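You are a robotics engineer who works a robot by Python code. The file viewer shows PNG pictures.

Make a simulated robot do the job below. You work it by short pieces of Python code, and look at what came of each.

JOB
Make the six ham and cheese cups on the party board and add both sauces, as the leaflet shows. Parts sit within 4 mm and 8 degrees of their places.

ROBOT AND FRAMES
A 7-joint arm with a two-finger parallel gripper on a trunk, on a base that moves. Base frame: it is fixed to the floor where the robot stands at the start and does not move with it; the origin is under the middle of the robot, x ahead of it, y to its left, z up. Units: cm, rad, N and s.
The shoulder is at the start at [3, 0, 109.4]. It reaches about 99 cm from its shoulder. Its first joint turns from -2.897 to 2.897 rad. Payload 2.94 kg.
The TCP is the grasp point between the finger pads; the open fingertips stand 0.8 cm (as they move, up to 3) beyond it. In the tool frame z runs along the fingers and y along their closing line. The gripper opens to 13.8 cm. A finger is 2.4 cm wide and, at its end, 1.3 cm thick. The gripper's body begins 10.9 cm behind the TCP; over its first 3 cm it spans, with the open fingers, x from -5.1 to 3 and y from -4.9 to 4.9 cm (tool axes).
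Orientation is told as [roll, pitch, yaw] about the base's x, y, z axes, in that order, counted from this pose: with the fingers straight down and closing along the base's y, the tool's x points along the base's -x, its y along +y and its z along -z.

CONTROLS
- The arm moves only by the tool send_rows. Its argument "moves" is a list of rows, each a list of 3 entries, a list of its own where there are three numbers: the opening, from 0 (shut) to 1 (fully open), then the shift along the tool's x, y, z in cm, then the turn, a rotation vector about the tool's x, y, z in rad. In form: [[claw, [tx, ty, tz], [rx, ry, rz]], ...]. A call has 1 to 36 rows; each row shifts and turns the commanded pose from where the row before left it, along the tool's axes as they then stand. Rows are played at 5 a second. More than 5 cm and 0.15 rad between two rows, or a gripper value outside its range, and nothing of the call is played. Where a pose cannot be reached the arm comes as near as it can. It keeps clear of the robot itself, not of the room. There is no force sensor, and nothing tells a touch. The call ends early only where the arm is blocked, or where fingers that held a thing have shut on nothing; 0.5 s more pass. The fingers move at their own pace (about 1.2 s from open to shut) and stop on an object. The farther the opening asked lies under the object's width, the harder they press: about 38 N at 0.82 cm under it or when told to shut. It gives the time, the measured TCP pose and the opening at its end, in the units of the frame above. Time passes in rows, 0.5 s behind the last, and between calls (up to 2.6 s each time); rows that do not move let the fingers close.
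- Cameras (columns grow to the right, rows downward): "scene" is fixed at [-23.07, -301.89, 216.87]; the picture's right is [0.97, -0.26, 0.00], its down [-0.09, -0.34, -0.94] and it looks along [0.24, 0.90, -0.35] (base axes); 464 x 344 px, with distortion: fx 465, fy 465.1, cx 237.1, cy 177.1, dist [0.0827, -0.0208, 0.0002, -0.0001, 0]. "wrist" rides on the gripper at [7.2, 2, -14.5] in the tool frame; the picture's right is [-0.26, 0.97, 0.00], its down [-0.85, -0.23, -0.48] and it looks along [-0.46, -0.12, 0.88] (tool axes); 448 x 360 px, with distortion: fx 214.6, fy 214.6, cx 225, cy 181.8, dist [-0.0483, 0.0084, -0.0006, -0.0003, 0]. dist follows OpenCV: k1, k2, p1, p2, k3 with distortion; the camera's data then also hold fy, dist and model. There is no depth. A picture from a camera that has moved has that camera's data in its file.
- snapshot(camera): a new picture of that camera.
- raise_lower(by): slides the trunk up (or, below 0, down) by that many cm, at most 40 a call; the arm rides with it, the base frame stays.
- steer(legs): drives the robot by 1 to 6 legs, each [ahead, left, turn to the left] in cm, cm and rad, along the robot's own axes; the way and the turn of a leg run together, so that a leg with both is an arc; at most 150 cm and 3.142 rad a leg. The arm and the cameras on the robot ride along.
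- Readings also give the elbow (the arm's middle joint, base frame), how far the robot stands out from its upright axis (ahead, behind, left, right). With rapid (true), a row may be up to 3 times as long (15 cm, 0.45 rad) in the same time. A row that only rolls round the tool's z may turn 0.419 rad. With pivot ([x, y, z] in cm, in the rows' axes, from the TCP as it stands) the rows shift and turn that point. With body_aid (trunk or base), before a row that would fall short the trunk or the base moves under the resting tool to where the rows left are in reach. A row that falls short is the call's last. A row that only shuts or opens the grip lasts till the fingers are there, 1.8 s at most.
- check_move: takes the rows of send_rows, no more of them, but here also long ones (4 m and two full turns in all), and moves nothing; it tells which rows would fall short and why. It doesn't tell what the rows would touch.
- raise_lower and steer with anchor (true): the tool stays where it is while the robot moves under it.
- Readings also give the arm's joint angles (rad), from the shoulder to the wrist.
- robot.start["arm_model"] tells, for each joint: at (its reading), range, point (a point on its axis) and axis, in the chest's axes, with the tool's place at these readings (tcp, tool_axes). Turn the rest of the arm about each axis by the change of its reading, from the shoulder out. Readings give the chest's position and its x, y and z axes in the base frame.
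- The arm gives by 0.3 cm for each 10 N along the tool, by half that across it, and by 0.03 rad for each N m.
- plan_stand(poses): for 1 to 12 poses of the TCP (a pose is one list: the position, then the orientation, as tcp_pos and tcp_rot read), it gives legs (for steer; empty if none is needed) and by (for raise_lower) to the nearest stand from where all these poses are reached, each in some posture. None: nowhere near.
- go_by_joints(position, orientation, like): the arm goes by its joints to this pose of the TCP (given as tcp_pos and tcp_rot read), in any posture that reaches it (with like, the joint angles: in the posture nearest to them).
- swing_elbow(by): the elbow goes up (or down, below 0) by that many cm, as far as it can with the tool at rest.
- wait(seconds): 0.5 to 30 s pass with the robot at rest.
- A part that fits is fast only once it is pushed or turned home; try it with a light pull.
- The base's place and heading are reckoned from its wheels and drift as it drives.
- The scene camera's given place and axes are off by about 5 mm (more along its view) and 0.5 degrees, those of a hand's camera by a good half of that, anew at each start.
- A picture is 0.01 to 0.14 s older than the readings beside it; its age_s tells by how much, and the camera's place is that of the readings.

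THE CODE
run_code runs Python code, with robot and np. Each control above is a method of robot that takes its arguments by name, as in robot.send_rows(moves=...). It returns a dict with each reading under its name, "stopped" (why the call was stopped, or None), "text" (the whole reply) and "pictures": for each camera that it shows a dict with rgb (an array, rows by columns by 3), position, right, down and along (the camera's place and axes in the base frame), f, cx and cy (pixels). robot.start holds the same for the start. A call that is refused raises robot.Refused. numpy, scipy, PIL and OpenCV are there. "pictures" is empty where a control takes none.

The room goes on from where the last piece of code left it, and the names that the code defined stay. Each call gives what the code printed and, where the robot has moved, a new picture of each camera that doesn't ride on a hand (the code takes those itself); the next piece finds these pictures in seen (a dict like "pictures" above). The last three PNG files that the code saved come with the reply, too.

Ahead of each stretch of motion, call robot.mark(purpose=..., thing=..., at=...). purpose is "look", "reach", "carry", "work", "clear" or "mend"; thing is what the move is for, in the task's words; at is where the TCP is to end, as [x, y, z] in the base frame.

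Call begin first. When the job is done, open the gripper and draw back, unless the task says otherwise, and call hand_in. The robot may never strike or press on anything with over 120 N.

Request:
begin()

```text
The code runs in /workdir/runs/start0.
t: 0.0
tcp_pos: [42.47, -7.99, 119.58]
tcp_rot: [-0.001, 0.001, -0.001]
gripper_width: 13.8
joint angles: [-0.382, 0.059, -0.614, 1.574, 0.033, 1.518, -0.232]
elbow: [8.02, -0.26, 145.21]
trunk travel left (down, up): [-31.4, 14.0]
robot x, y, heading: [0.12, -0.21, 0.001]
stands out: [47.6, 28.3, 28.3, 28.3]
chest position: [0.05, -0.13, 109.45]
chest axes: [[1.0, 0.0, 0.0], [0.0, 1.0, 0.0], [0.0, 0.0, 1.0]]
at 0 s; pictures: scene
```

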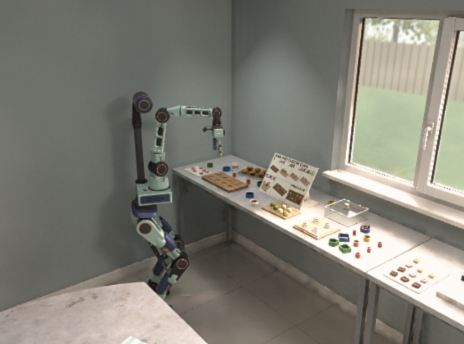

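```python
from PIL import Image
import cv2, json
print({k:v for k,v in robot.start.items() if k!='pictures'})
def save(p,name,s=2,crop=None):
    im=Image.fromarray(p['rgb'])
    if crop: im=im.crop(crop)
    im.resize((im.width*s,im.height*s),Image.LANCZOS).save(name)
r=robot.snapshot(camera='wrist'); w=r['pictures']['wrist']; print({k:v for k,v in w.items() if k!='rgb'})
save(w,'w.png',3)
r=robot.snapshot(camera='scene'); s=r['pictures']['scene']; print({k:v for k,v in s.items() if k!='rgb'})
save(s,'s.png',6,(160,120,400,290))
```

```text
{'stopped': None, 'text': 't: 0.0\ntcp_pos: [42.47, -7.99, 119.58]\ntcp_rot: [-0.001, 0.001, -0.001]\ngripper_width: 13.8\njoint angles: [-0.382, 0.059, -0.614, 1.574, 0.033, 1.518, -0.232]\nelbow: [8.02, -0.26, 145.21]\ntrunk travel left (down, up): [-31.4, 14.0]\nrobot x, y, heading: [0.12, -0.21, 0.001]\nstands out: [47.6, 28.3, 28.3, 28.3]\nchest position: [0.05, -0.13, 109.45]\nchest axes: [[1.0, 0.0, 0.0], [0.0, 1.0, 0.0], [0.0, 0.0, 1.0]]', 't': 0.0, 'tcp_pos': [42.47, -7.99, 119.58], 'tcp_rot': [-0.001, 0.001, -0.001], 'gripper_width': 13.8, 'joint angles': [-0.382, 0.059, -0.614, 1.574, 0.033, 1.518, -0.232], 'elbow': [8.02, -0.26, 145.21], 'trunk travel left (down, up)': [-31.4, 14.0], 'robot x, y, heading': [0.12, -0.21, 0.001], 'stands out': [47.6, 28.3, 28.3, 28.3], 'chest position': [0.05, -0.13, 109.45], 'chest axes': [[1.0, 0.0, 0.0], [0.0, 1.0, 0.0], [0.0, 0.0, 1.0]], 'arm_model': {'at': [-0.3824, 0.05882, -0.61366, 1.57394, 0.03386, 1.51913, -0.23213], 'range': [[-2.86234, 2.86234], [-1.46608, 2.05949], [-2.56563, 2.56563], [0.03491, 2.56563], [-2.86234, 2.86234], [-2.00713, 2.00713], [-3.00197, 3.00197]], 'point': [[3.0, 0.0, -14.0], [3.0, 0.0, 0.0], [3.59, 0.24, 10.78], [8.29, 0.0, 35.77], [19.37, -2.5, 38.61], [42.5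, -7.96, 37.39], [42.51, -7.96, 30.39]], 'axis': [[0.0, 0.0, -1.0], [-0.3732, 0.9278, 0.0], [0.0546, 0.022, 0.9983], [0.2282, 0.973, -0.0339], [0.9719, -0.2297, -0.0513], [0.23, 0.9732, -0.0001], [0.0002, -0.0001, -1.0]], 'slides': [False, False, False, False, False, False, False], 'tcp': [42.51, -7.97, 10.19], 'tool_axes': [[-1.0, -0.0001, -0.0002], [-0.0001, 1.0, -0.0001], [0.0002, -0.0001, -1.0]]}}
{'position': array([ 35.33,  -6.07, 134.03]), 'right': array([ 0.2635,  0.9647, -0.0017]), 'down': array([ 0.8483, -0.2309,  0.4766]), 'along': array([ 0.4594, -0.127 , -0.8792]), 'f': 214.6, 'cx': 225.0, 'cy': 181.8, 'fy': 214.6, 'dist': array([-0.0483,  0.0084, -0.0006, -0.0003,  0.    ]), 'model': 'radial', 'age_s': 0.083}
{'position': array([ -23.07, -301.89,  216.87]), 'right': array([ 0.9664, -0.2571,  0.    ]), 'down': array([-0.0912, -0.3428, -0.935 ]), 'along': array([ 0.2404,  0.9035, -0.3547]), 'f': 465.0, 'cx': 237.1, 'cy': 177.1, 'fy': 465.1, 'dist': array([ 0.0827, -0.0208,  0.0002, -0.0001,  0.    ]), 'model': 'radial', 'age_s': 0.091}
at 0 s; pictures: w.png, s.png
```

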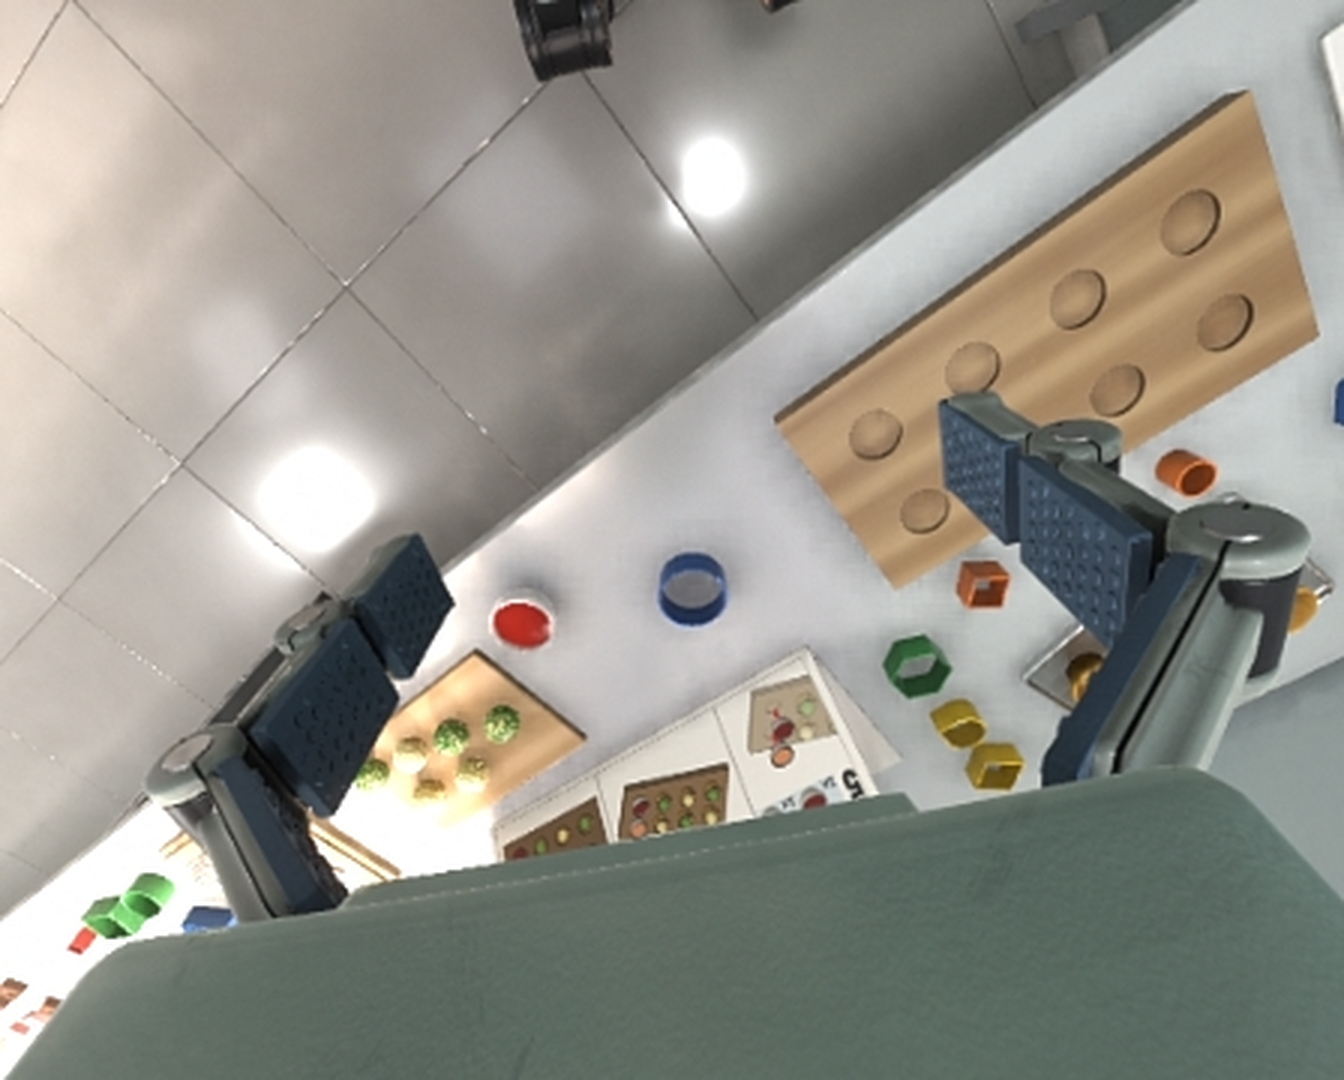

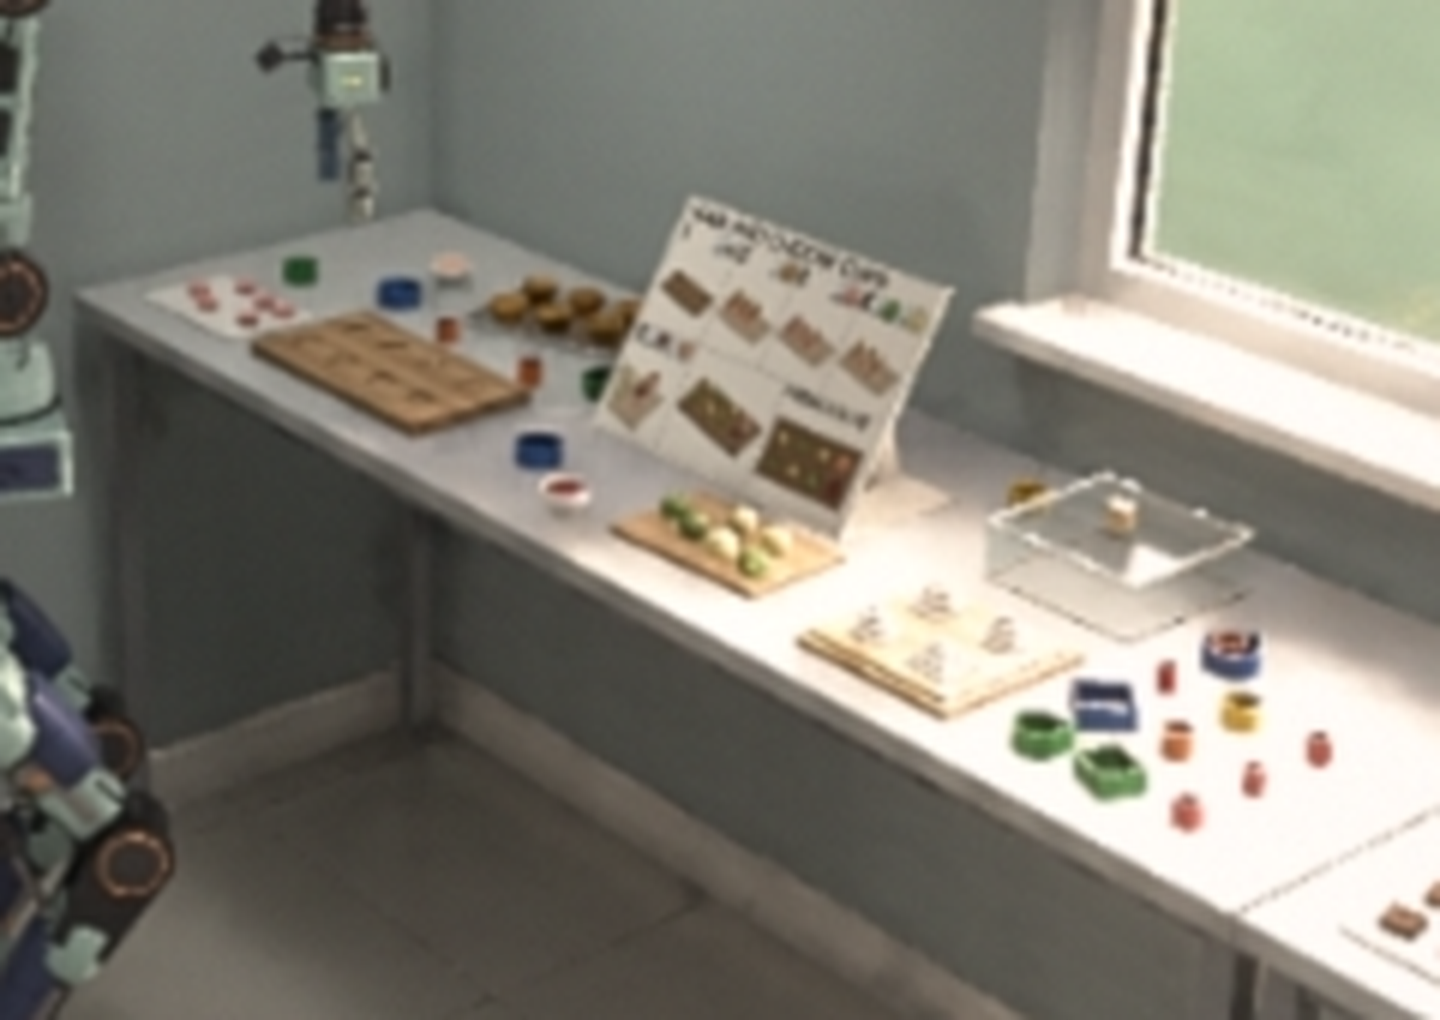

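```python
from scipy.spatial.transform import Rotation as Rot
from scipy.optimize import least_squares
np.set_printoptions(precision=2,suppress=True,linewidth=160)
def K(p): return np.array([[p['f'],0,p['cx']],[0,p.get('fy',p['f']),p['cy']],[0,0,1.]])
def Rc(p):
    M=np.array([p['right'],p['down'],p['along']],float).T
    U,_,Vt=np.linalg.svd(M); return U@Vt
def ray(p,uv):
    n=cv2.undistortPointsIter(np.array(uv,float).reshape(-1,1,2),K(p),np.array(p['dist'],float),None,None,(3,50,1e-9)).reshape(-1,2)
    d=np.c_[n,np.ones(len(n))]@Rc(p).T
    d/=np.linalg.norm(d,axis=1)[:,None]
    return d if np.ndim(uv)>1 else d[0]
def onz(p,uv,z):
    d=ray(p,uv); o=np.array(p['position'])
    return o+d*((z-o[2])/d[...,2])[...,None]
def proj(p,X):
    X=np.array(X,float); c=(X.reshape(-1,3)-p['position'])@Rc(p)
    k1,k2,p1,p2,k3=p['dist']; x=c[:,0]/c[:,2]; y=c[:,1]/c[:,2]; r2=x*x+y*y
    g=1+k1*r2+k2*r2*r2
    u=(x*g+2*p1*x*y+p2*(r2+2*x*x))*p['f']+p['cx']; v=(y*g+p1*(r2+2*y*y)+2*p2*x*y)*p.get('fy',p['f'])+p['cy']
    u[c[:,2]<=0]=-1e4
    return np.c_[u,v].reshape(X.shape[:-1]+(2,))
def tri(obs):
    A=np.zeros((3,3));b=np.zeros(3)
    for p,uv in obs:
        d=ray(p,uv);M=np.eye(3)-np.outer(d,d);A+=M;b+=M@p['position']
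    X=np.linalg.solve(A,b); return X,[np.round(proj(p,X)-uv,1) for p,uv in obs]
def up(uv,s,o=(0,0)): return (np.array(uv,float)+0.5)/s-0.5+np.array(o)
S=lambda uv: up(uv,6,(160,120)); W=lambda uv: up(uv,3)
w0=w;s0=s
for n,a,b in [('board near right',(775,423),(412,422)),('board far right',(895,588),(530,392)),('board near left',(1251,91),(252,343)),('board far left',(1319,335),(366,310)),('red',(522,624),(565,487)),('blue',(692,592),(539,443)),('cheeseboard a',(477,651),(613,527)),('leaf bl',(806,648),(594,425)),('green ball',(502,724),(675,507))]:
    print(n,tri([(w,W(a)),(s,S(b))]))
```

```text
board near right (array([50.15, -3.08, 90.48]), [array([-0.2, -1.3]), array([ 0.4, -0.1])])
board far right (array([66.56,  3.67, 90.01]), [array([-0.1, -0.4]), array([ 0.1, -0.1])])
board near left (array([37.26, 27.95, 90.27]), [array([ 1.9, -5.4]), array([1. , 0.1])])
board far left (array([52.9 , 32.81, 91.79]), [array([ 0. , -1.8]), array([ 0.4, -0.2])])
red (array([ 61.79, -26.55,  90.55]), [array([0. , 0.1]), array([-0.,  0.])])
blue (array([ 62.86, -12.3 ,  89.97]), [array([0.1, 0.4]), array([-0.1,  0.1])])
cheeseboard a (array([ 65.32, -32.91,  87.9 ]), [array([0.1, 0.8]), array([-0.3,  0.2])])
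leaf bl (array([72.26, -4.25, 88.12]), [array([-0. , -0.1]), array([ 0., -0.])])
green ball (array([ 72.55, -33.1 ,  89.64]), [array([0.1, 0.4]), array([-0.1,  0.1])])
at 0 s; pictures: none, as the robot has not moved
```

```python
for n,b,z in [('ham1',(200,289),89),('ham2',(248,320),89),('ham3',(283,308),89),('pink sauce',(450,263),91),('cup',(508,300),91),('cup',(540,287),91),('cup',(600,322),91),('cup',(625,308),91),('leaf br',(843,538),88),('tab corner',(78,293),88),('tab corner far',(428,208),88),('tab edge',(1238,912),88),('ball',(752,562),90),('ball',(776,540),90)]:
    print(n,onz(s,S(b),z))
for a in [(1195,0),(760,325),(450,572)]: print(onz(w,W(a),88))
bl=np.array([72.26,-4.25,88.12]); br=onz(s,S((843,538)),88)
e=(br-bl)/np.linalg.norm(br-bl)
for b,c in [((692,196),bl),((953,289),br)]:
    d=ray(s,S(b)); t=((c-s['position'])@e)/(d@e); print(s['position']+t*d)
print(e,np.linalg.norm(br-bl))
ims=[robot.snapshot(camera='scene')['pictures']['scene']['rgb'].astype(float) for i in range(8)]
sa=dict(s);sa['rgb']=np.mean(ims,0).astype(np.uint8)
save(sa,'s.png',14,(250,145,330,220))
```

```text
ham1 [34.21 53.95 89.  ]
ham2 [38.24 40.25 89.  ]
ham3 [43.63 43.62 89.  ]
pink sauce [68.42 50.1  91.  ]
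cup [72.08 33.58 91.  ]
cup [77.64 37.43 91.  ]
cup [81.36 22.4  91.  ]
cup [86.14 26.63 91.  ]
leaf br [ 89.06 -42.09  88.  ]
tab corner [18.28 59.39 88.  ]
tab corner far [73.76 83.65 88.  ]
tab edge [  92.61 -120.53   88.  ]
ball [ 75.67 -49.35  90.  ]
ball [ 80.13 -44.77  90.  ]
[32.65 25.69 88.  ]
[44.17 -2.56 88.  ]
[ 56.77 -31.61  88.  ]
[ 86.08   1.8  114.13]
[103.17 -35.91 113.63]
[ 0.41 -0.91 -0.  ] 41.40161787829617
at 0 s; pictures: s.png
```

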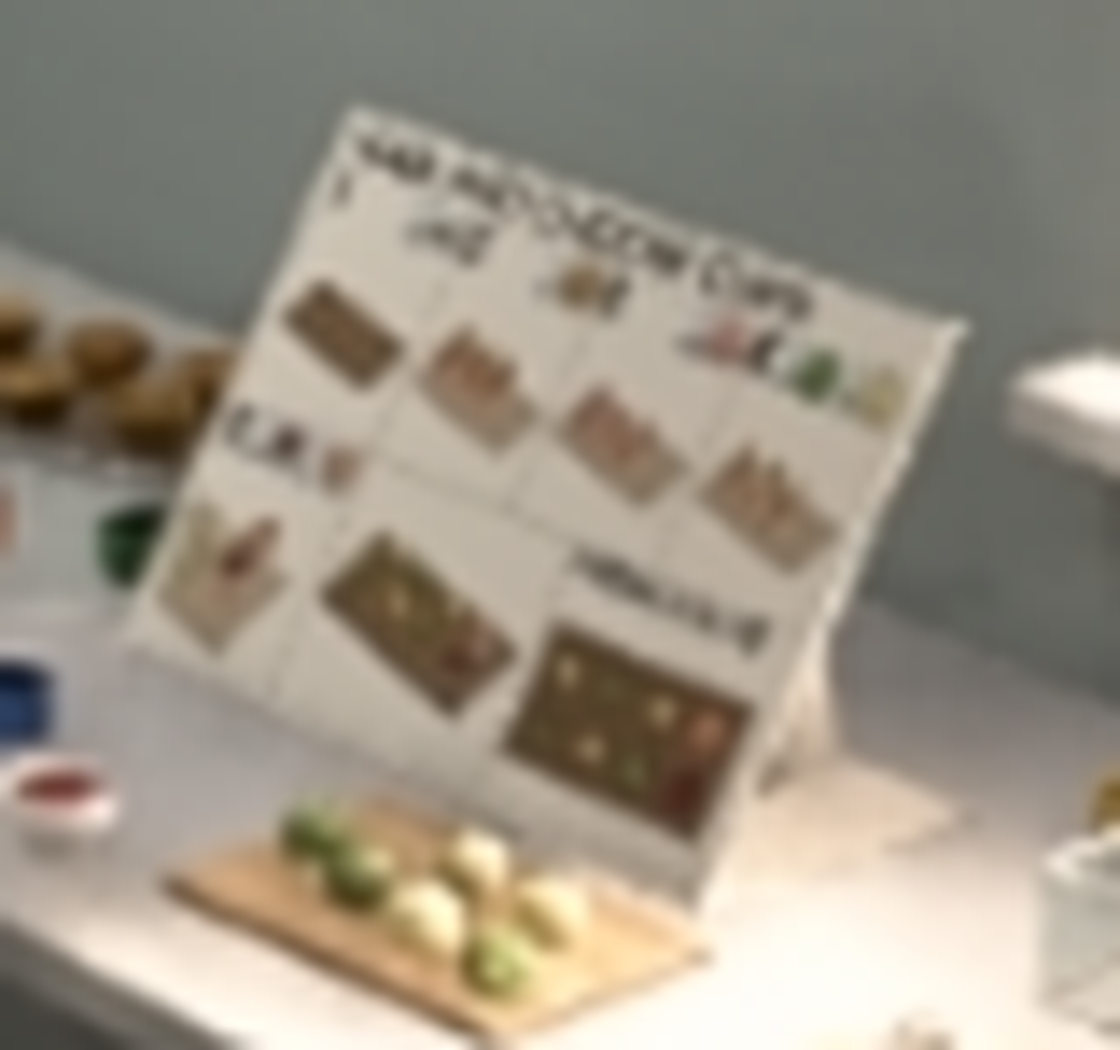

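```python
R0=np.diag([-1.,1,-1])
def RT(rpy): return Rot.from_euler('xyz',rpy).as_matrix()@R0
def RPY(R): return Rot.from_matrix(R@R0).as_euler('xyz')
st=robot.start
Rt=RT(st['tcp_rot']); camR=Rt.T@Rc(w0); camP=Rt.T@(w0['position']-st['tcp_pos']); print(camR,camP)
def vcam(pos,rpy):
    R=RT(rpy); c=dict(w0); M=R@camR
    c.update(position=np.array(pos)+R@camP,right=M[:,0],down=M[:,1],along=M[:,2]); return c
leaf=np.array([[72.26,-4.25,88.12],[89.06,-42.09,88],[103.17,-35.91,113.63],[86.08,1.8,114.13]])
oth=np.array([[72,33.6,91],[77.6,37.4,91],[81.4,22.4,91],[86,26.6,91],[68.4,50,91],[75.7,-49.3,90]])
out=[]
for pos,rpy in [([66,-14,119],[0,-0.95,0.15]),([66,-18,119],[0,-0.9,0.35]),([68,-22,118],[0,-0.95,0.4]),([64,-12,119],[0,-0.8,0.2])]:
    c=vcam(pos,rpy); im=w0['rgb'].copy()
    cv2.polylines(im,[proj(c,leaf).astype(np.int32)],True,(255,0,0),2)
    for q in proj(c,oth): cv2.circle(im,tuple(int(v) for v in q),4,(255,0,255),-1)
    out.append(im)
Image.fromarray(np.vstack([np.hstack(out[:2]),np.hstack(out[2:])])).save('v.png')
y=0.41
print(robot.plan_stand(poses=[[86,26.6,91,0,0,y],[77.6,37.4,91,0,0,y],[68.4,50,91,0,0,y],[34,54,89,0,0,y],[75.7,-49.3,90,0,0,y],[80,-45,90,0,0,y],[53,2,92,0,0,y],[86,26.6,99,0,0,y]])['text'])
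```

```text
[[-0.26 -0.85 -0.46]
 [ 0.96 -0.23 -0.13]
 [ 0.   -0.48  0.88]] [  7.16   1.9  -14.44]
legs: [[45.0, 0.0, 0.0], [0.0, 0.0, 0.262]]
by: -20.0
at 0 s; pictures: scene, v.png
```

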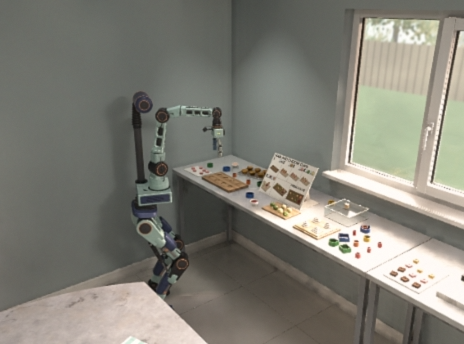

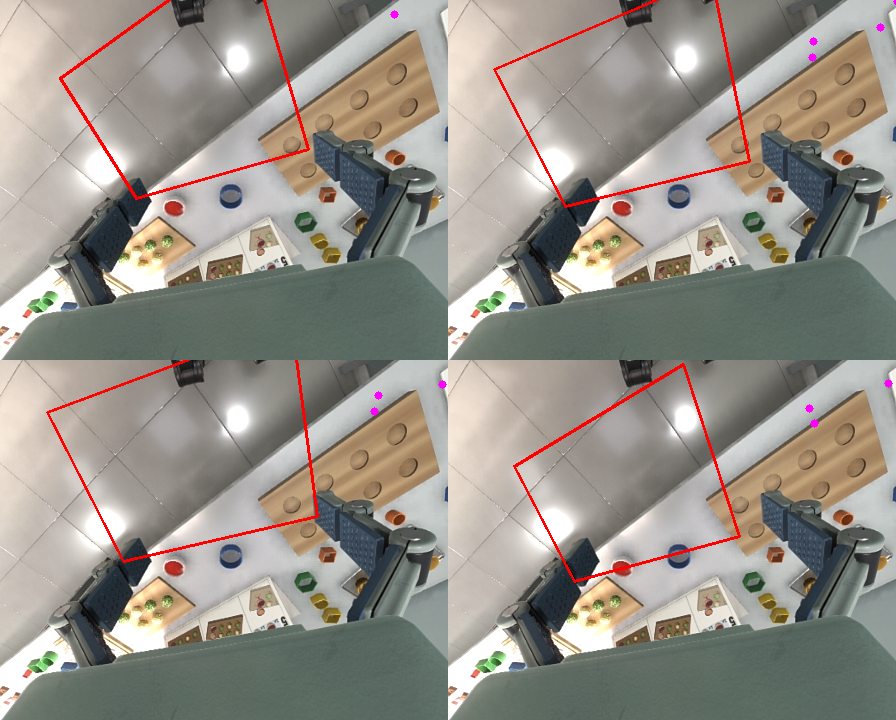

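```python
from scipy.spatial.transform import Slerp
cur=dict(pos=np.array(st['tcp_pos'],float),R=RT(st['tcp_rot']),g=1.0); last=st
def rows_from(poses):
    p=cur['pos'].copy();R=cur['R'].copy();rows=[]
    for q,Q,g in poses:
        rows.append([float(np.clip(g,0,1)),[float(v) for v in R.T@(q-p)],[float(v) for v in Rot.from_matrix(R.T@Q).as_rotvec()]]);p=q;R=Q
    return rows
def line(pos,R,g=None,step=4.0,rstep=0.12,frm=None,ease=True):
    p0,Q0,g0=frm if frm else (cur['pos'],cur['R'],cur['g'])
    pos=np.array(pos,float); g=g0 if g is None else g
    ang=np.linalg.norm(Rot.from_matrix(Q0.T@R).as_rotvec())
    n=max(1,int(np.ceil(max(np.linalg.norm(pos-p0)/step,ang/rstep)*(1.5 if ease else 1))))
    sl=Slerp([0,1],Rot.from_matrix([Q0,R])); out=[]
    for i in range(1,n+1):
        t=i/n; t=t*t*(3-2*t) if ease else t
        out.append((p0+(pos-p0)*t,sl(t).as_matrix(),g))
    return out
def play(poses,**kw):
    global last
    for i in range(0,len(poses),36):
        ch=poses[i:i+36]
        r=robot.send_rows(moves=rows_from(ch),**kw); last=r
        if r['stopped']:
            print('STOPPED',r['text']); cur.update(pos=np.array(r['tcp_pos'],float),R=RT(r['tcp_rot']),g=ch[-1][2]); raise RuntimeError('stopped')
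        cur.update(pos=ch[-1][0].copy(),R=ch[-1][1].copy(),g=ch[-1][2])
    print('t',r['t'],'tcp',r['tcp_pos'],r['tcp_rot'],'err',np.array(r['tcp_pos'])-cur['pos'],'w',r['gripper_width'])
    return r
def snap(n=1,cam='wrist'):
    ps=[robot.snapshot(camera=cam)['pictures'][cam] for i in range(n)]
    p=dict(ps[-1]); p['rgb']=np.round(np.mean([q['rgb'].astype(float) for q in ps],0)).astype(np.uint8); return p
P=line([66,-15,119],RT([0,-0.76,0.28]))
print(robot.check_move(moves=rows_from(P))['text'])
robot.mark(purpose='look',thing='leaflet',at=[66,-15,119])
r=play(P); print(r['text'])
w1=snap(4); save(w1,'w.png',3)
```

```text
every row is in reach
t 2.7 tcp [66.12, -14.83, 119.1] [0.002, -0.758, 0.28] err [0.12 0.17 0.1 ] w 13.8
t: 2.7
tcp_pos: [66.12, -14.83, 119.1]
tcp_rot: [0.002, -0.758, 0.28]
gripper_width: 13.8
joint angles: [0.044, 0.349, -0.503, 1.454, 0.852, 0.941, -1.122]
elbow: [17.63, -2.23, 141.92]
joints allow a turn about the tool's z of: [4.189, -1.92]
trunk travel left (down, up): [-31.4, 14.0]
robot x, y, heading: [0.12, -0.21, 0.001]
stands out: [69.8, 28.3, 28.3, 28.3]
chest position: [0.04, -0.12, 109.45]
chest axes: [[1.0, 0.0, 0.0001], [0.0, 1.0, -0.0001], [-0.0001, 0.0001, 1.0]]
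at 3 s; pictures: scene, w.png
```

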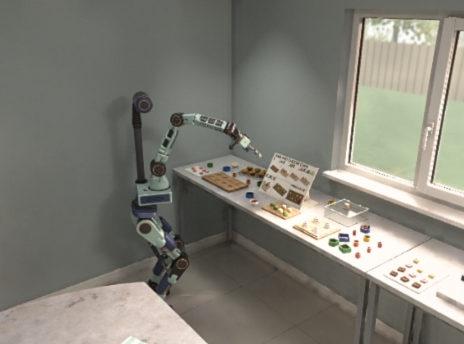

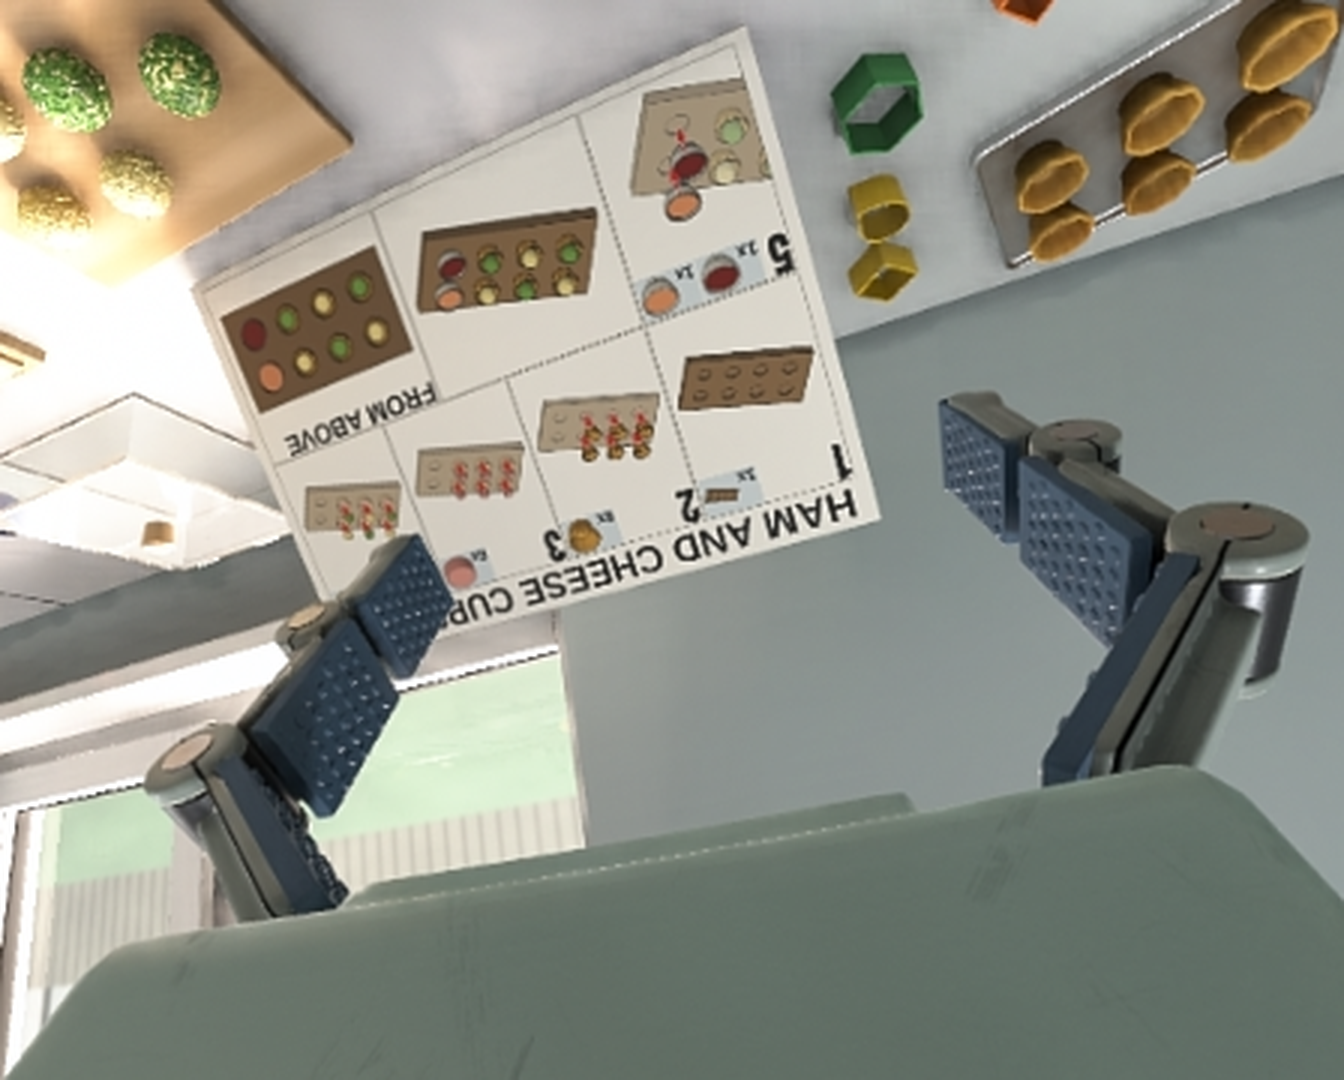

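```python
def rect(p,o,ex,ey,wd,ht,ppc):
    xs,ys=np.meshgrid((np.arange(int(wd*ppc))+.5)/ppc,(np.arange(int(ht*ppc))+.5)/ppc)
    X=np.array(o)+xs[...,None]*np.array(ex)+ys[...,None]*np.array(ey)
    m=proj(p,X).astype(np.float32)
    return cv2.remap(p['rgb'],m[...,0],m[...,1],cv2.INTER_CUBIC)
w1=snap(10)
ey=leaf[0]-leaf[3];ey/=np.linalg.norm(ey)
Image.fromarray(rect(w1,leaf[3]-2*e-2*ey,e,ey,45,34,34)).save('leaf.png')
print(tri([(w0,W((806,648))),(w1,W((745,27)))]))
print('cheese board corner',tri([(w0,W((585,738))),(w1,W((353,146)))]))
print('green ball',tri([(w0,W((502,724))),(w1,W((179,75)))]))
print('green ball',tri([(w0,W((451,737))),(w1,W((66,89)))]))
print('y ball',tri([(w0,W((471,774))),(w1,W((136,184)))]))
print('tray corner',tri([(w0,W((1024,678))),(w1,W((974,160)))]))
print('leaf tl',tri([(s0,S((692,196))),(w1,W((879,520)))]))
print('cup',tri([(s0,S((508,300))),(w1,W((1292,52)))]))
print('cup',tri([(s0,S((540,287))),(w1,W((1270,132)))]))
print('cup',tri([(s0,S((553,311))),(w1,W((1165,122)))]))
print('cup',tri([(s0,S((586,297))),(w1,W((1160,188)))]))
print('cup',tri([(s0,S((600,322))),(w1,W((1054,185)))]))
print('cup',tri([(s0,S((630,308))),(w1,W((1062,238)))]))
Image.fromarray(w1['rgb'][0:110,310:448][::-1,::-1]).resize((138*9,110*9),Image.LANCZOS).save('cups.png')
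```

```text
(array([73.8 , -4.15, 86.29]), [array([0.1, 0.1]), array([-0.1, -0.3])])
cheese board corner (array([ 80.41, -28.04,  85.21]), [array([0.7, 0.5]), array([-1.3, -1.2])])
green ball (array([ 74.42, -34.44,  87.29]), [array([0.2, 0.1]), array([-0.5, -0.2])])
green ball (array([ 74.84, -40.18,  87.16]), [array([0.2, 0. ]), array([-0.6, -0.1])])
y ball (array([ 81.26, -41.1 ,  86.14]), [array([0.5, 0.1]), array([-1.1, -0.3])])
tray corner (array([83.4 , 15.8 , 86.06]), [array([0.2, 0.3]), array([-0.1, -0.4])])
leaf tl (array([ 85.56,   0.61, 113.69]), [array([-0.1,  1.1]), array([1.9, 4.1])])
cup (array([69.9 , 25.02, 94.32]), [array([ 0.3, -0.2]), array([ 1.1, -2. ])])
cup (array([75.48, 30.04, 93.77]), [array([ 0., -0.]), array([ 0.1, -0.3])])
cup (array([74.67, 21.14, 93.67]), [array([ 0.1, -0.1]), array([ 0.2, -0.7])])
cup (array([80.57, 26.41, 93.02]), [array([-0.1,  0.1]), array([-0.1,  0.7])])
cup (array([79.65, 17.  , 93.13]), [array([ 0., -0.]), array([ 0. , -0.2])])
cup (array([85.14, 21.77, 92.72]), [array([-0.1,  0.1]), array([-0. ,  0.5])])
at 3 s; pictures: leaf.png, cups.png
```

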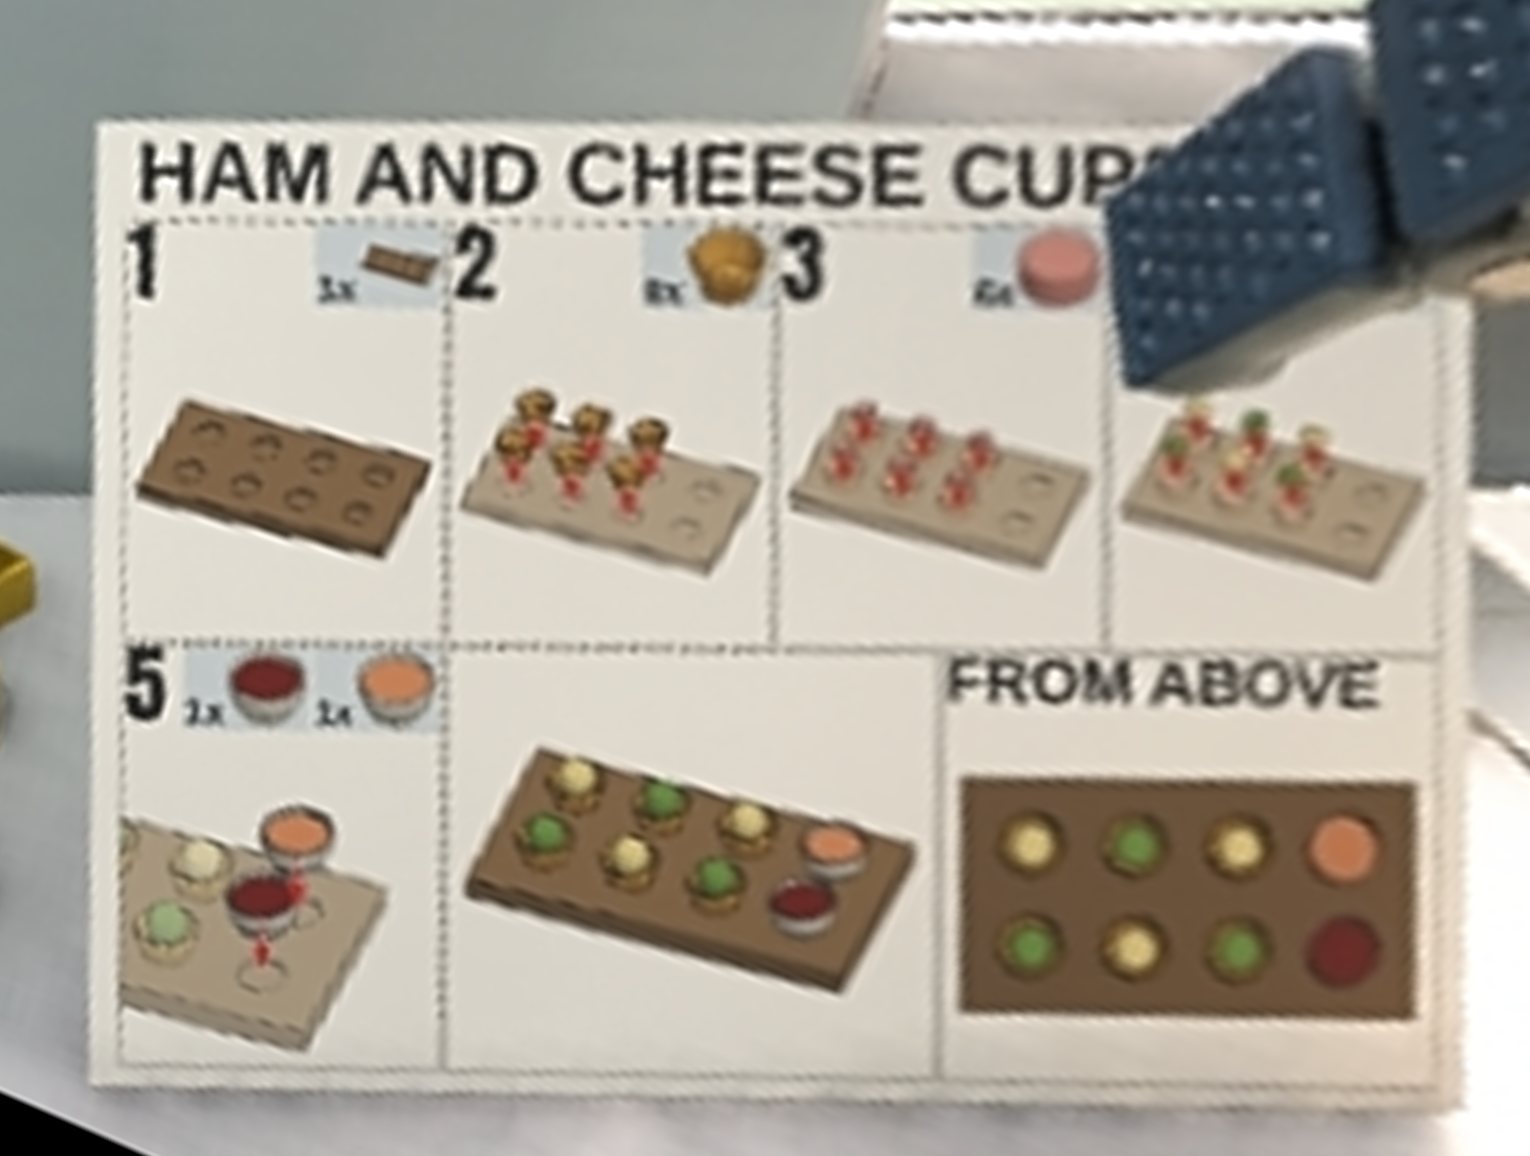

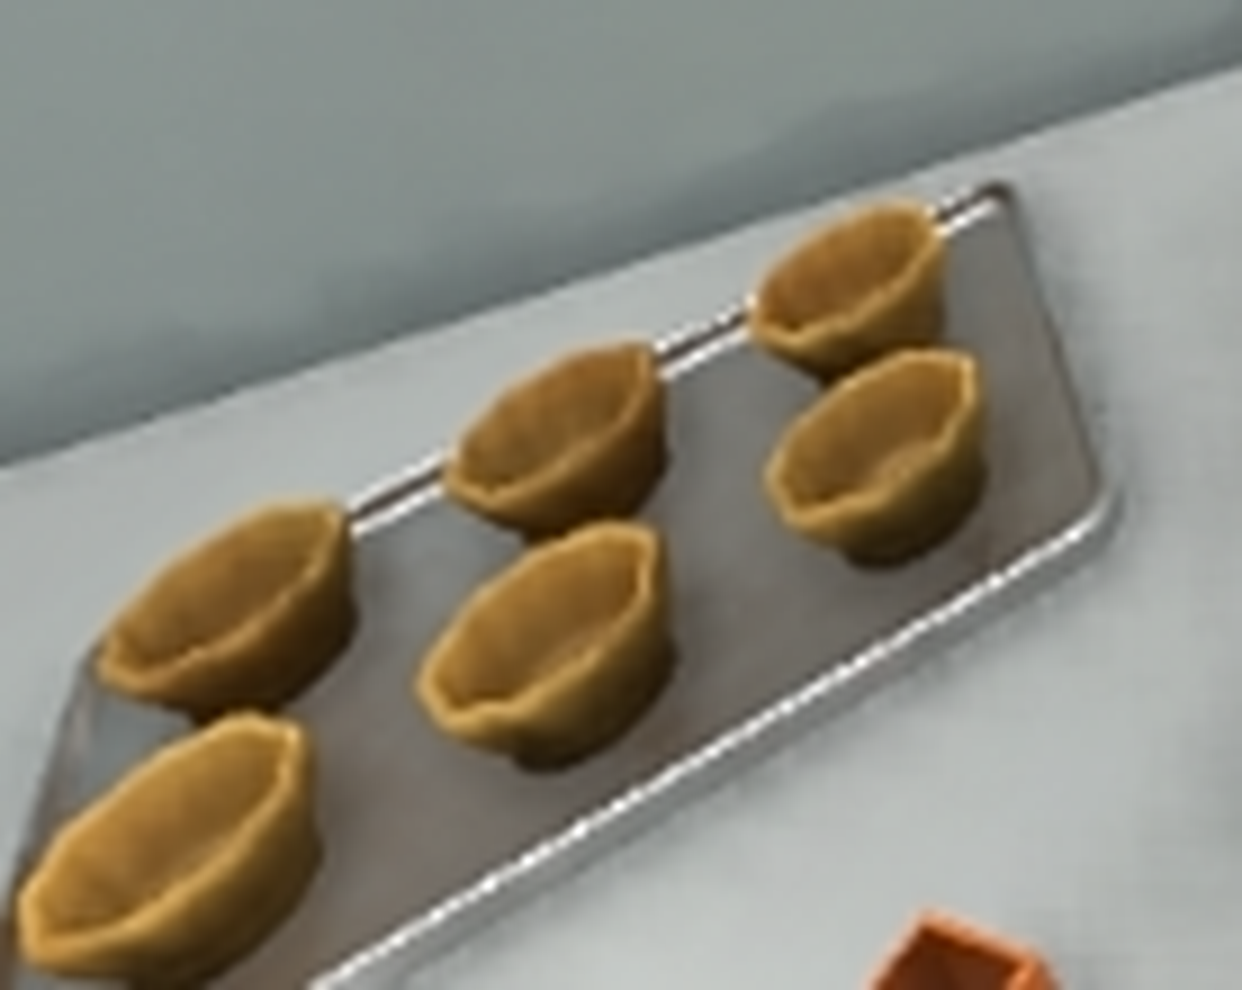

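```python
cups=onz(w1,W([(1292,45),(1270,125),(1165,114),(1160,182),(1054,176),(1062,236)]),89);print(cups)
holes=onz(w0,W([(1190,222),(1078,298),(973,368),(875,434),(1224,322),(1118,390),(925,511)]),87.5);print(holes)
print(onz(w0,W([(1195,0),(760,325),(450,572)]),85.5))
print(onz(w0,W([(522,624)]),88.5),onz(w0,W([(502,724),(451,737),(410,755),(372,774),(471,774),(429,793)]),88))
am=st['arm_model']; AP=np.array(am['point']);AA=np.array(am['axis']);AQ=np.array(am['at']);AR=np.array(am['range'])
def fk(q):
    R=np.eye(3);t=np.zeros(3);pts=[]
    for i in range(7):
        pts.append(R@AP[i]+t)
        Ri=Rot.from_rotvec(AA[i]/np.linalg.norm(AA[i])*(q[i]-AQ[i])).as_matrix()
        t=t+R@(AP[i]-Ri@AP[i]);R=R@Ri
    return R@am['tcp']+t,R@np.array(am['tool_axes']).T,np.array(pts)
print(fk(last['joint angles'])[0]+last['chest position'])
for q4 in [0.035,0.2,0.4,0.6,0.8,1,1.5,2,2.3,2.56]:
    q=AQ.copy();q[3]=q4;print(q4,np.linalg.norm(fk(q)[2][5]-AP[1]))
def top(p,x0,x1,y0,y1,z,ppc):
    return rect(p,[x1,y1,z],[0,-1,0],[-1,0,0],y1-y0,x1-x0,ppc)
a=top(w0,20,110,-60,70,87,7);b=top(w1,20,110,-60,70,87,7)
Image.fromarray(np.vstack([a,b])).save('top.png')
Image.fromarray(top(sa,0,110,-70,90,90,6)).save('top2.png')
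```

```text
[[73.14 32.08 89.  ]
 [78.76 36.74 89.  ]
 [77.79 26.47 89.  ]
 [83.54 31.28 89.  ]
 [82.63 20.94 89.  ]
 [88.72 26.03 89.  ]]
[[44.97 26.68 87.5 ]
 [48.08 19.27 87.5 ]
 [51.14 11.79 87.5 ]
 [54.28  4.24 87.5 ]
 [52.38 29.71 87.5 ]
 [55.54 22.32 87.5 ]
 [61.78  7.37 87.5 ]]
[[ 32.51  27.41  85.5 ]
 [ 44.65  -2.37  85.5 ]
 [ 57.93 -33.    85.5 ]]
[[ 62.99 -27.5   88.5 ]] [[ 73.79 -34.06  88.  ]
 [ 74.12 -39.63  88.  ]
 [ 75.36 -44.75  88.  ]
 [ 76.87 -49.89  88.  ]
 [ 79.39 -39.87  88.  ]
 [ 80.92 -45.38  88.  ]]
[ 66.12 -15.11 119.23]
0.035 71.10014153143293
0.2 71.31970775519487
0.4 70.9356625968814
0.6 69.84299389302045
0.8 68.0526260523396
1 65.58245999836153
1.5 56.611079689540844
2 44.121730321502255
2.3 35.25558412499334
2.56 26.925663319604837
at 3 s; pictures: top.png, top2.png
```

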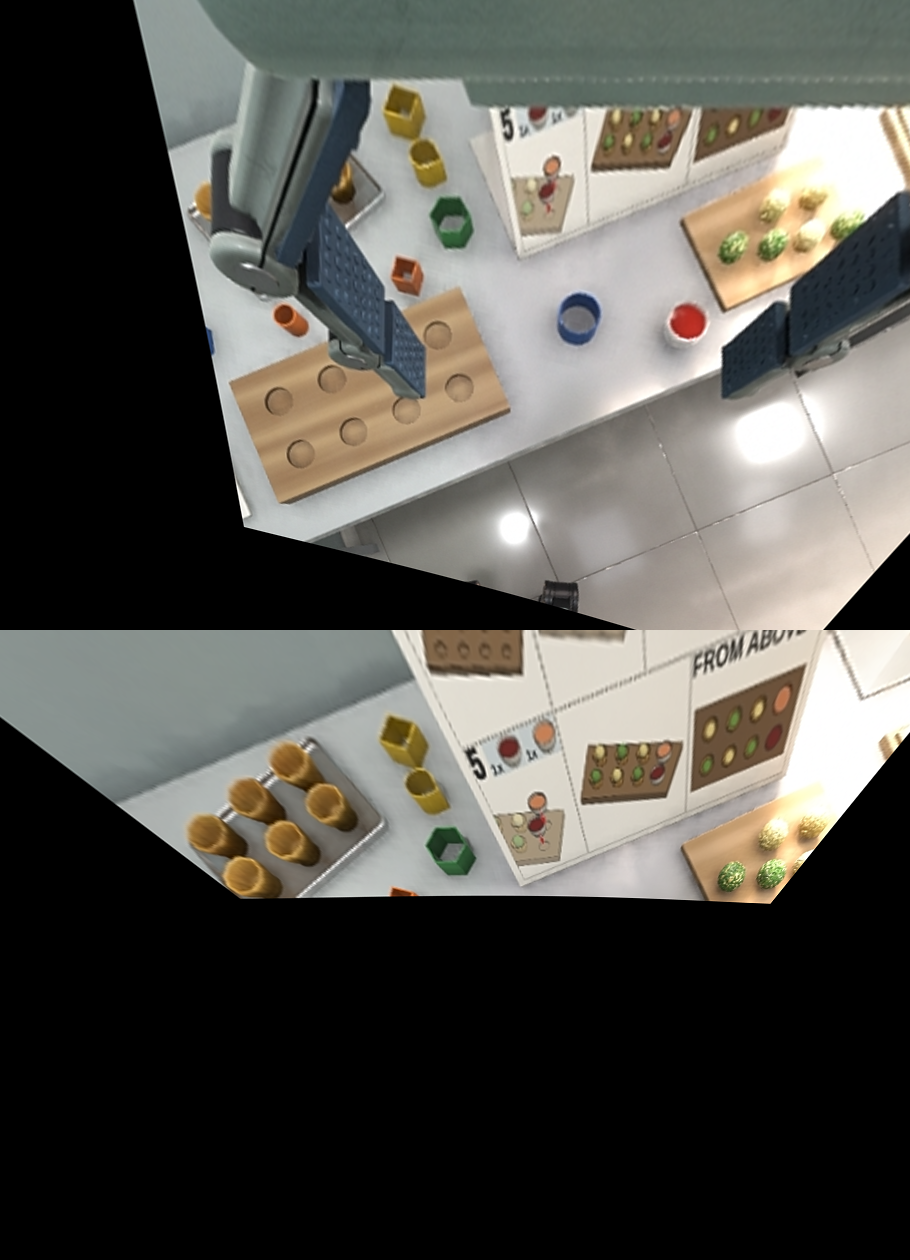

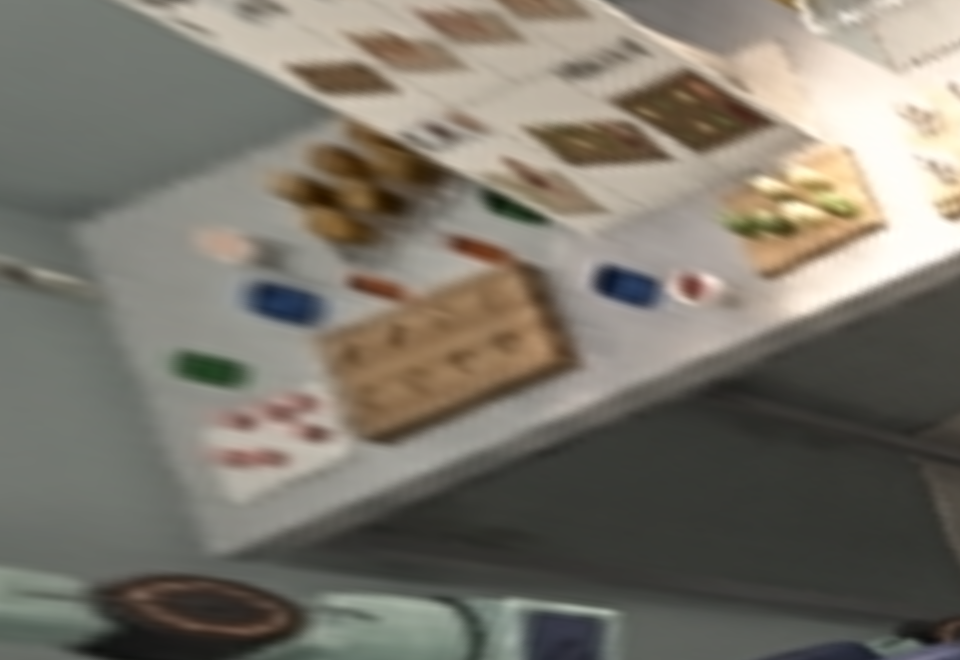

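```python
TH=0.395; U=np.array([np.cos(TH),np.sin(TH),0]);V=np.array([-np.sin(TH),np.cos(TH),0]);Z=np.array([0,0,1.])
B=19.5*U-17*V
def rel(p): d=np.array(p)-B; return [d@U,d@V,p[2]]
for n,p,rpy in [('cupfar',[88.7,26,88],[0,-0.2,0.7]),('cupfar up',[88.7,26,95],[0,-0.2,0.7]),('cupnear',[82.6,21,95],[0,0,.7]),('hole',[54.3,4.2,89],[0,0,TH]),('hole',[51.1,11.8,89],[0,0,.7]),('ball',[76.9,-49.9,94],[0,0,-.3]),('ham',[34,54,94],[0,0,1]),('pink',[68.4,50,95],[0,-0.2,.9])]:
    rr=np.array(rpy)-[0,0,TH]
    print(n,np.array(rel(p)),robot.plan_stand(poses=[[float(v) for v in list(rel(p))+list(rr)]])['text'].replace('\n',' '))
s1=snap(6,'scene')
im=cv2.resize(s1['rgb'][80:310,110:260],None,fx=5,fy=5,interpolation=cv2.INTER_CUBIC)
def mk(X): q=(proj(s1,X)-[110,80]+.5)*5; return (int(q[0]),int(q[1]))
for x in [0,10,20]: cv2.line(im,mk([x,0,0]),mk([x,0,110]),(255,0,0),1)
for z in [20,40,60,80,100]: cv2.line(im,mk([0,0,z]),mk([20,0,z]),(255,255,0),1)
Image.fromarray(im).save('s.png')
```

```text
cupfar [72.37  6.87 88.  ] legs: [[7.5, 0.0, 0.0]] by: 0.0
cupfar up [72.37  6.87 95.  ] legs: [[7.5, 0.0, 0.0]] by: 10.0
cupnear [64.82  4.6  95.  ] legs: [[7.5, 0.0, 0.0]] by: 0.0
hole [32.23 -0.02 89.  ] legs: [] by: 0.0
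hole [32.21  8.23 89.  ] legs: [] by: 0.0
ball [ 32.28 -58.65  94.  ] legs: [[7.5, -7.5, 0.0]] by: 0.0
ham [32.66 53.76 94.  ] legs: [[0.0, 7.5, 0.0]] by: 0.0
pink [62.87 36.83 95.  ] legs: [[7.5, 7.5, 0.0]] by: 0.0
at 3 s; pictures: scene, s.png
```

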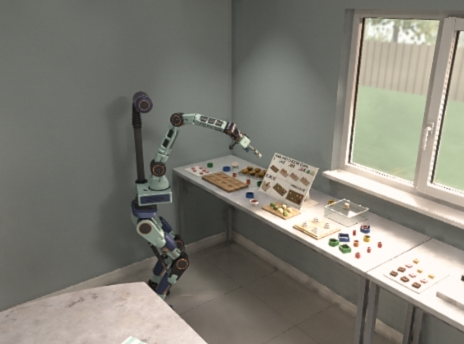

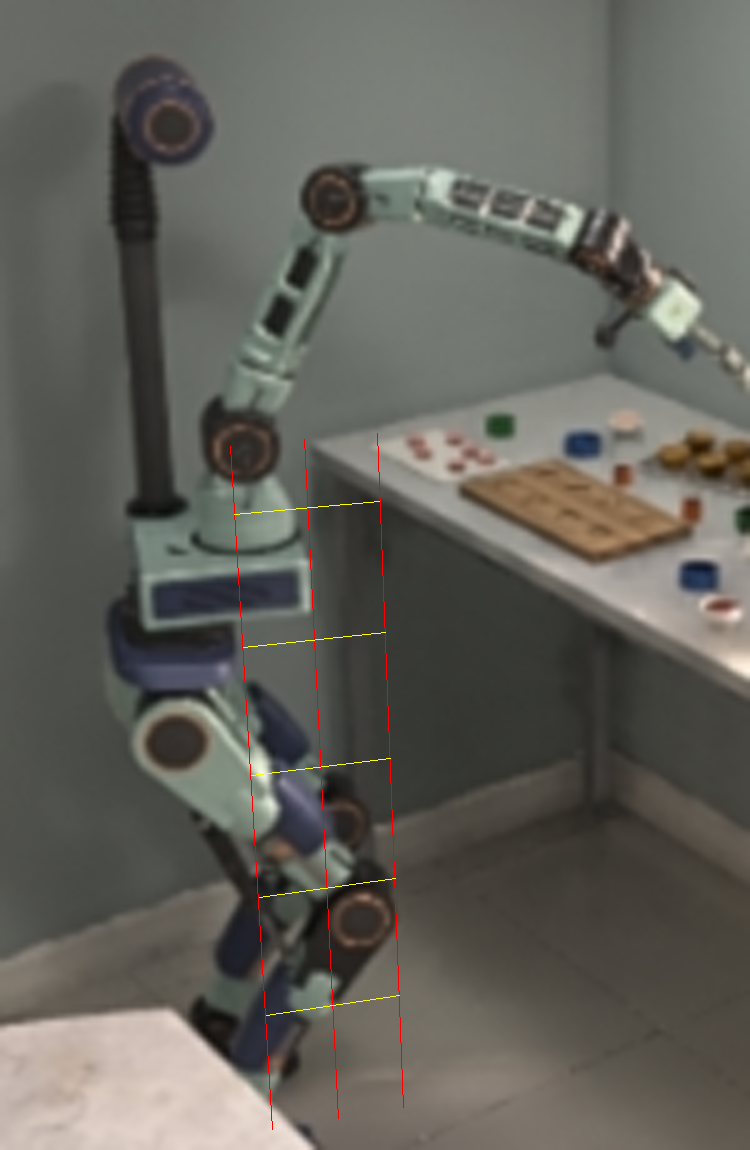

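```python
def chk(*poses):
    return robot.check_move(moves=rows_from([(np.array(p,float),RT(r),1) for p,r in poses]))['text']
for x in [24,26,28,30,32,64,66,68,70,72,74]:
    print(x,chk(([50,5,100],[0,0,0]),([x,5,95],[0,0,0]),([x,5,88],[0,0,0]))[:260])
```

```text
24 would fall short: row 2, 3 (row 2: joint 4 at its end (1 is at the shoulder); short by 1.8 cm and 0.0 rad; the last pose is in reach with the trunk moved by -10.0 cm; with body_aid the robot looks for a place from which the rows are in reach)
26 would fall short: row 3 (row 3: joint 4 at its end (1 is at the shoulder); short by 6.7 cm and 0.0 rad; the last pose is in reach with the trunk moved by -10.0 cm; with body_aid the robot looks for a place from which the rows are in reach)
28 would fall short: row 3 (row 3: joint 4 at its end (1 is at the shoulder); short by 1.2 cm and 0.0 rad; the last pose is in reach with the trunk moved by -5.0 cm; with body_aid the robot looks for a place from which the rows are in reach)
30 every row is in reach
32 every row is in reach
64 every row is in reach
66 every row is in reach
68 every row is in reach
70 every row is in reach
72 every row is in reach
74 would fall short: row 2, 3 (row 2: the arm is stretched; short by 1.1 cm and 0.0 rad; another posture of the arm reaches the last pose; with body_aid the robot looks for a place from which the rows are in reach)
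at 3 s; pictures: scene
```

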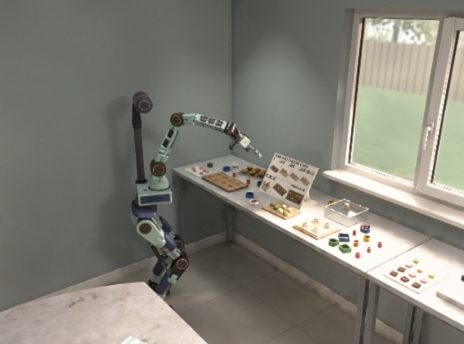

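```python
B=20.3*U-17.5*V
D=(B-np.array([0.12,-0.21,0]))[:2]
M=np.array([[np.sin(TH),-(1-np.cos(TH))],[1-np.cos(TH),np.sin(TH)]])/TH
al=np.linalg.solve(M,D);print(B,al)
robot.mark(purpose='reach',thing='pastry cups',at=[float(v) for v in B+39*U+14*V+108*Z])
play(line([39,14,108],RT([0,0,0.1]),step=4.8))
w2=snap(4);save(w2,'w2.png',3)
r=robot.steer(legs=[[float(al[0]),float(al[1]),TH]]);print(r['text']);last=r
cur.update(pos=np.array(r['tcp_pos'],float),R=RT(r['tcp_rot']))
w3=snap(4);save(w3,'w3.png',3)
```

```text
[25.47 -8.34  0.  ] [ 23.41 -13.03]
t 5.8 tcp [39.12, 14.03, 108.1] [0.0, -0.005, 0.102] err [0.12 0.03 0.1 ] w 13.8
t: 7.8
tcp_pos: [56.42, 19.62, 108.19]
tcp_rot: [0.0, -0.007, 0.492]
gripper_width: 13.8
joint angles: [-0.616, 0.042, -0.253, 1.915, 0.01, 1.183, 0.257]
elbow: [31.78, -3.4, 145.46]
trunk travel left (down, up): [-31.4, 14.0]
robot x, y, heading: [25.69, -8.41, 0.387]
stands out: [44.3, 28.3, 28.3, 28.3]
chest position: [25.63, -8.16, 109.4]
chest axes: [[0.9252, 0.3795, 0.0], [-0.3795, 0.9252, 0.0001], [0.0, -0.0001, 1.0]]
at 8 s; pictures: scene, w2.png, w3.png
```

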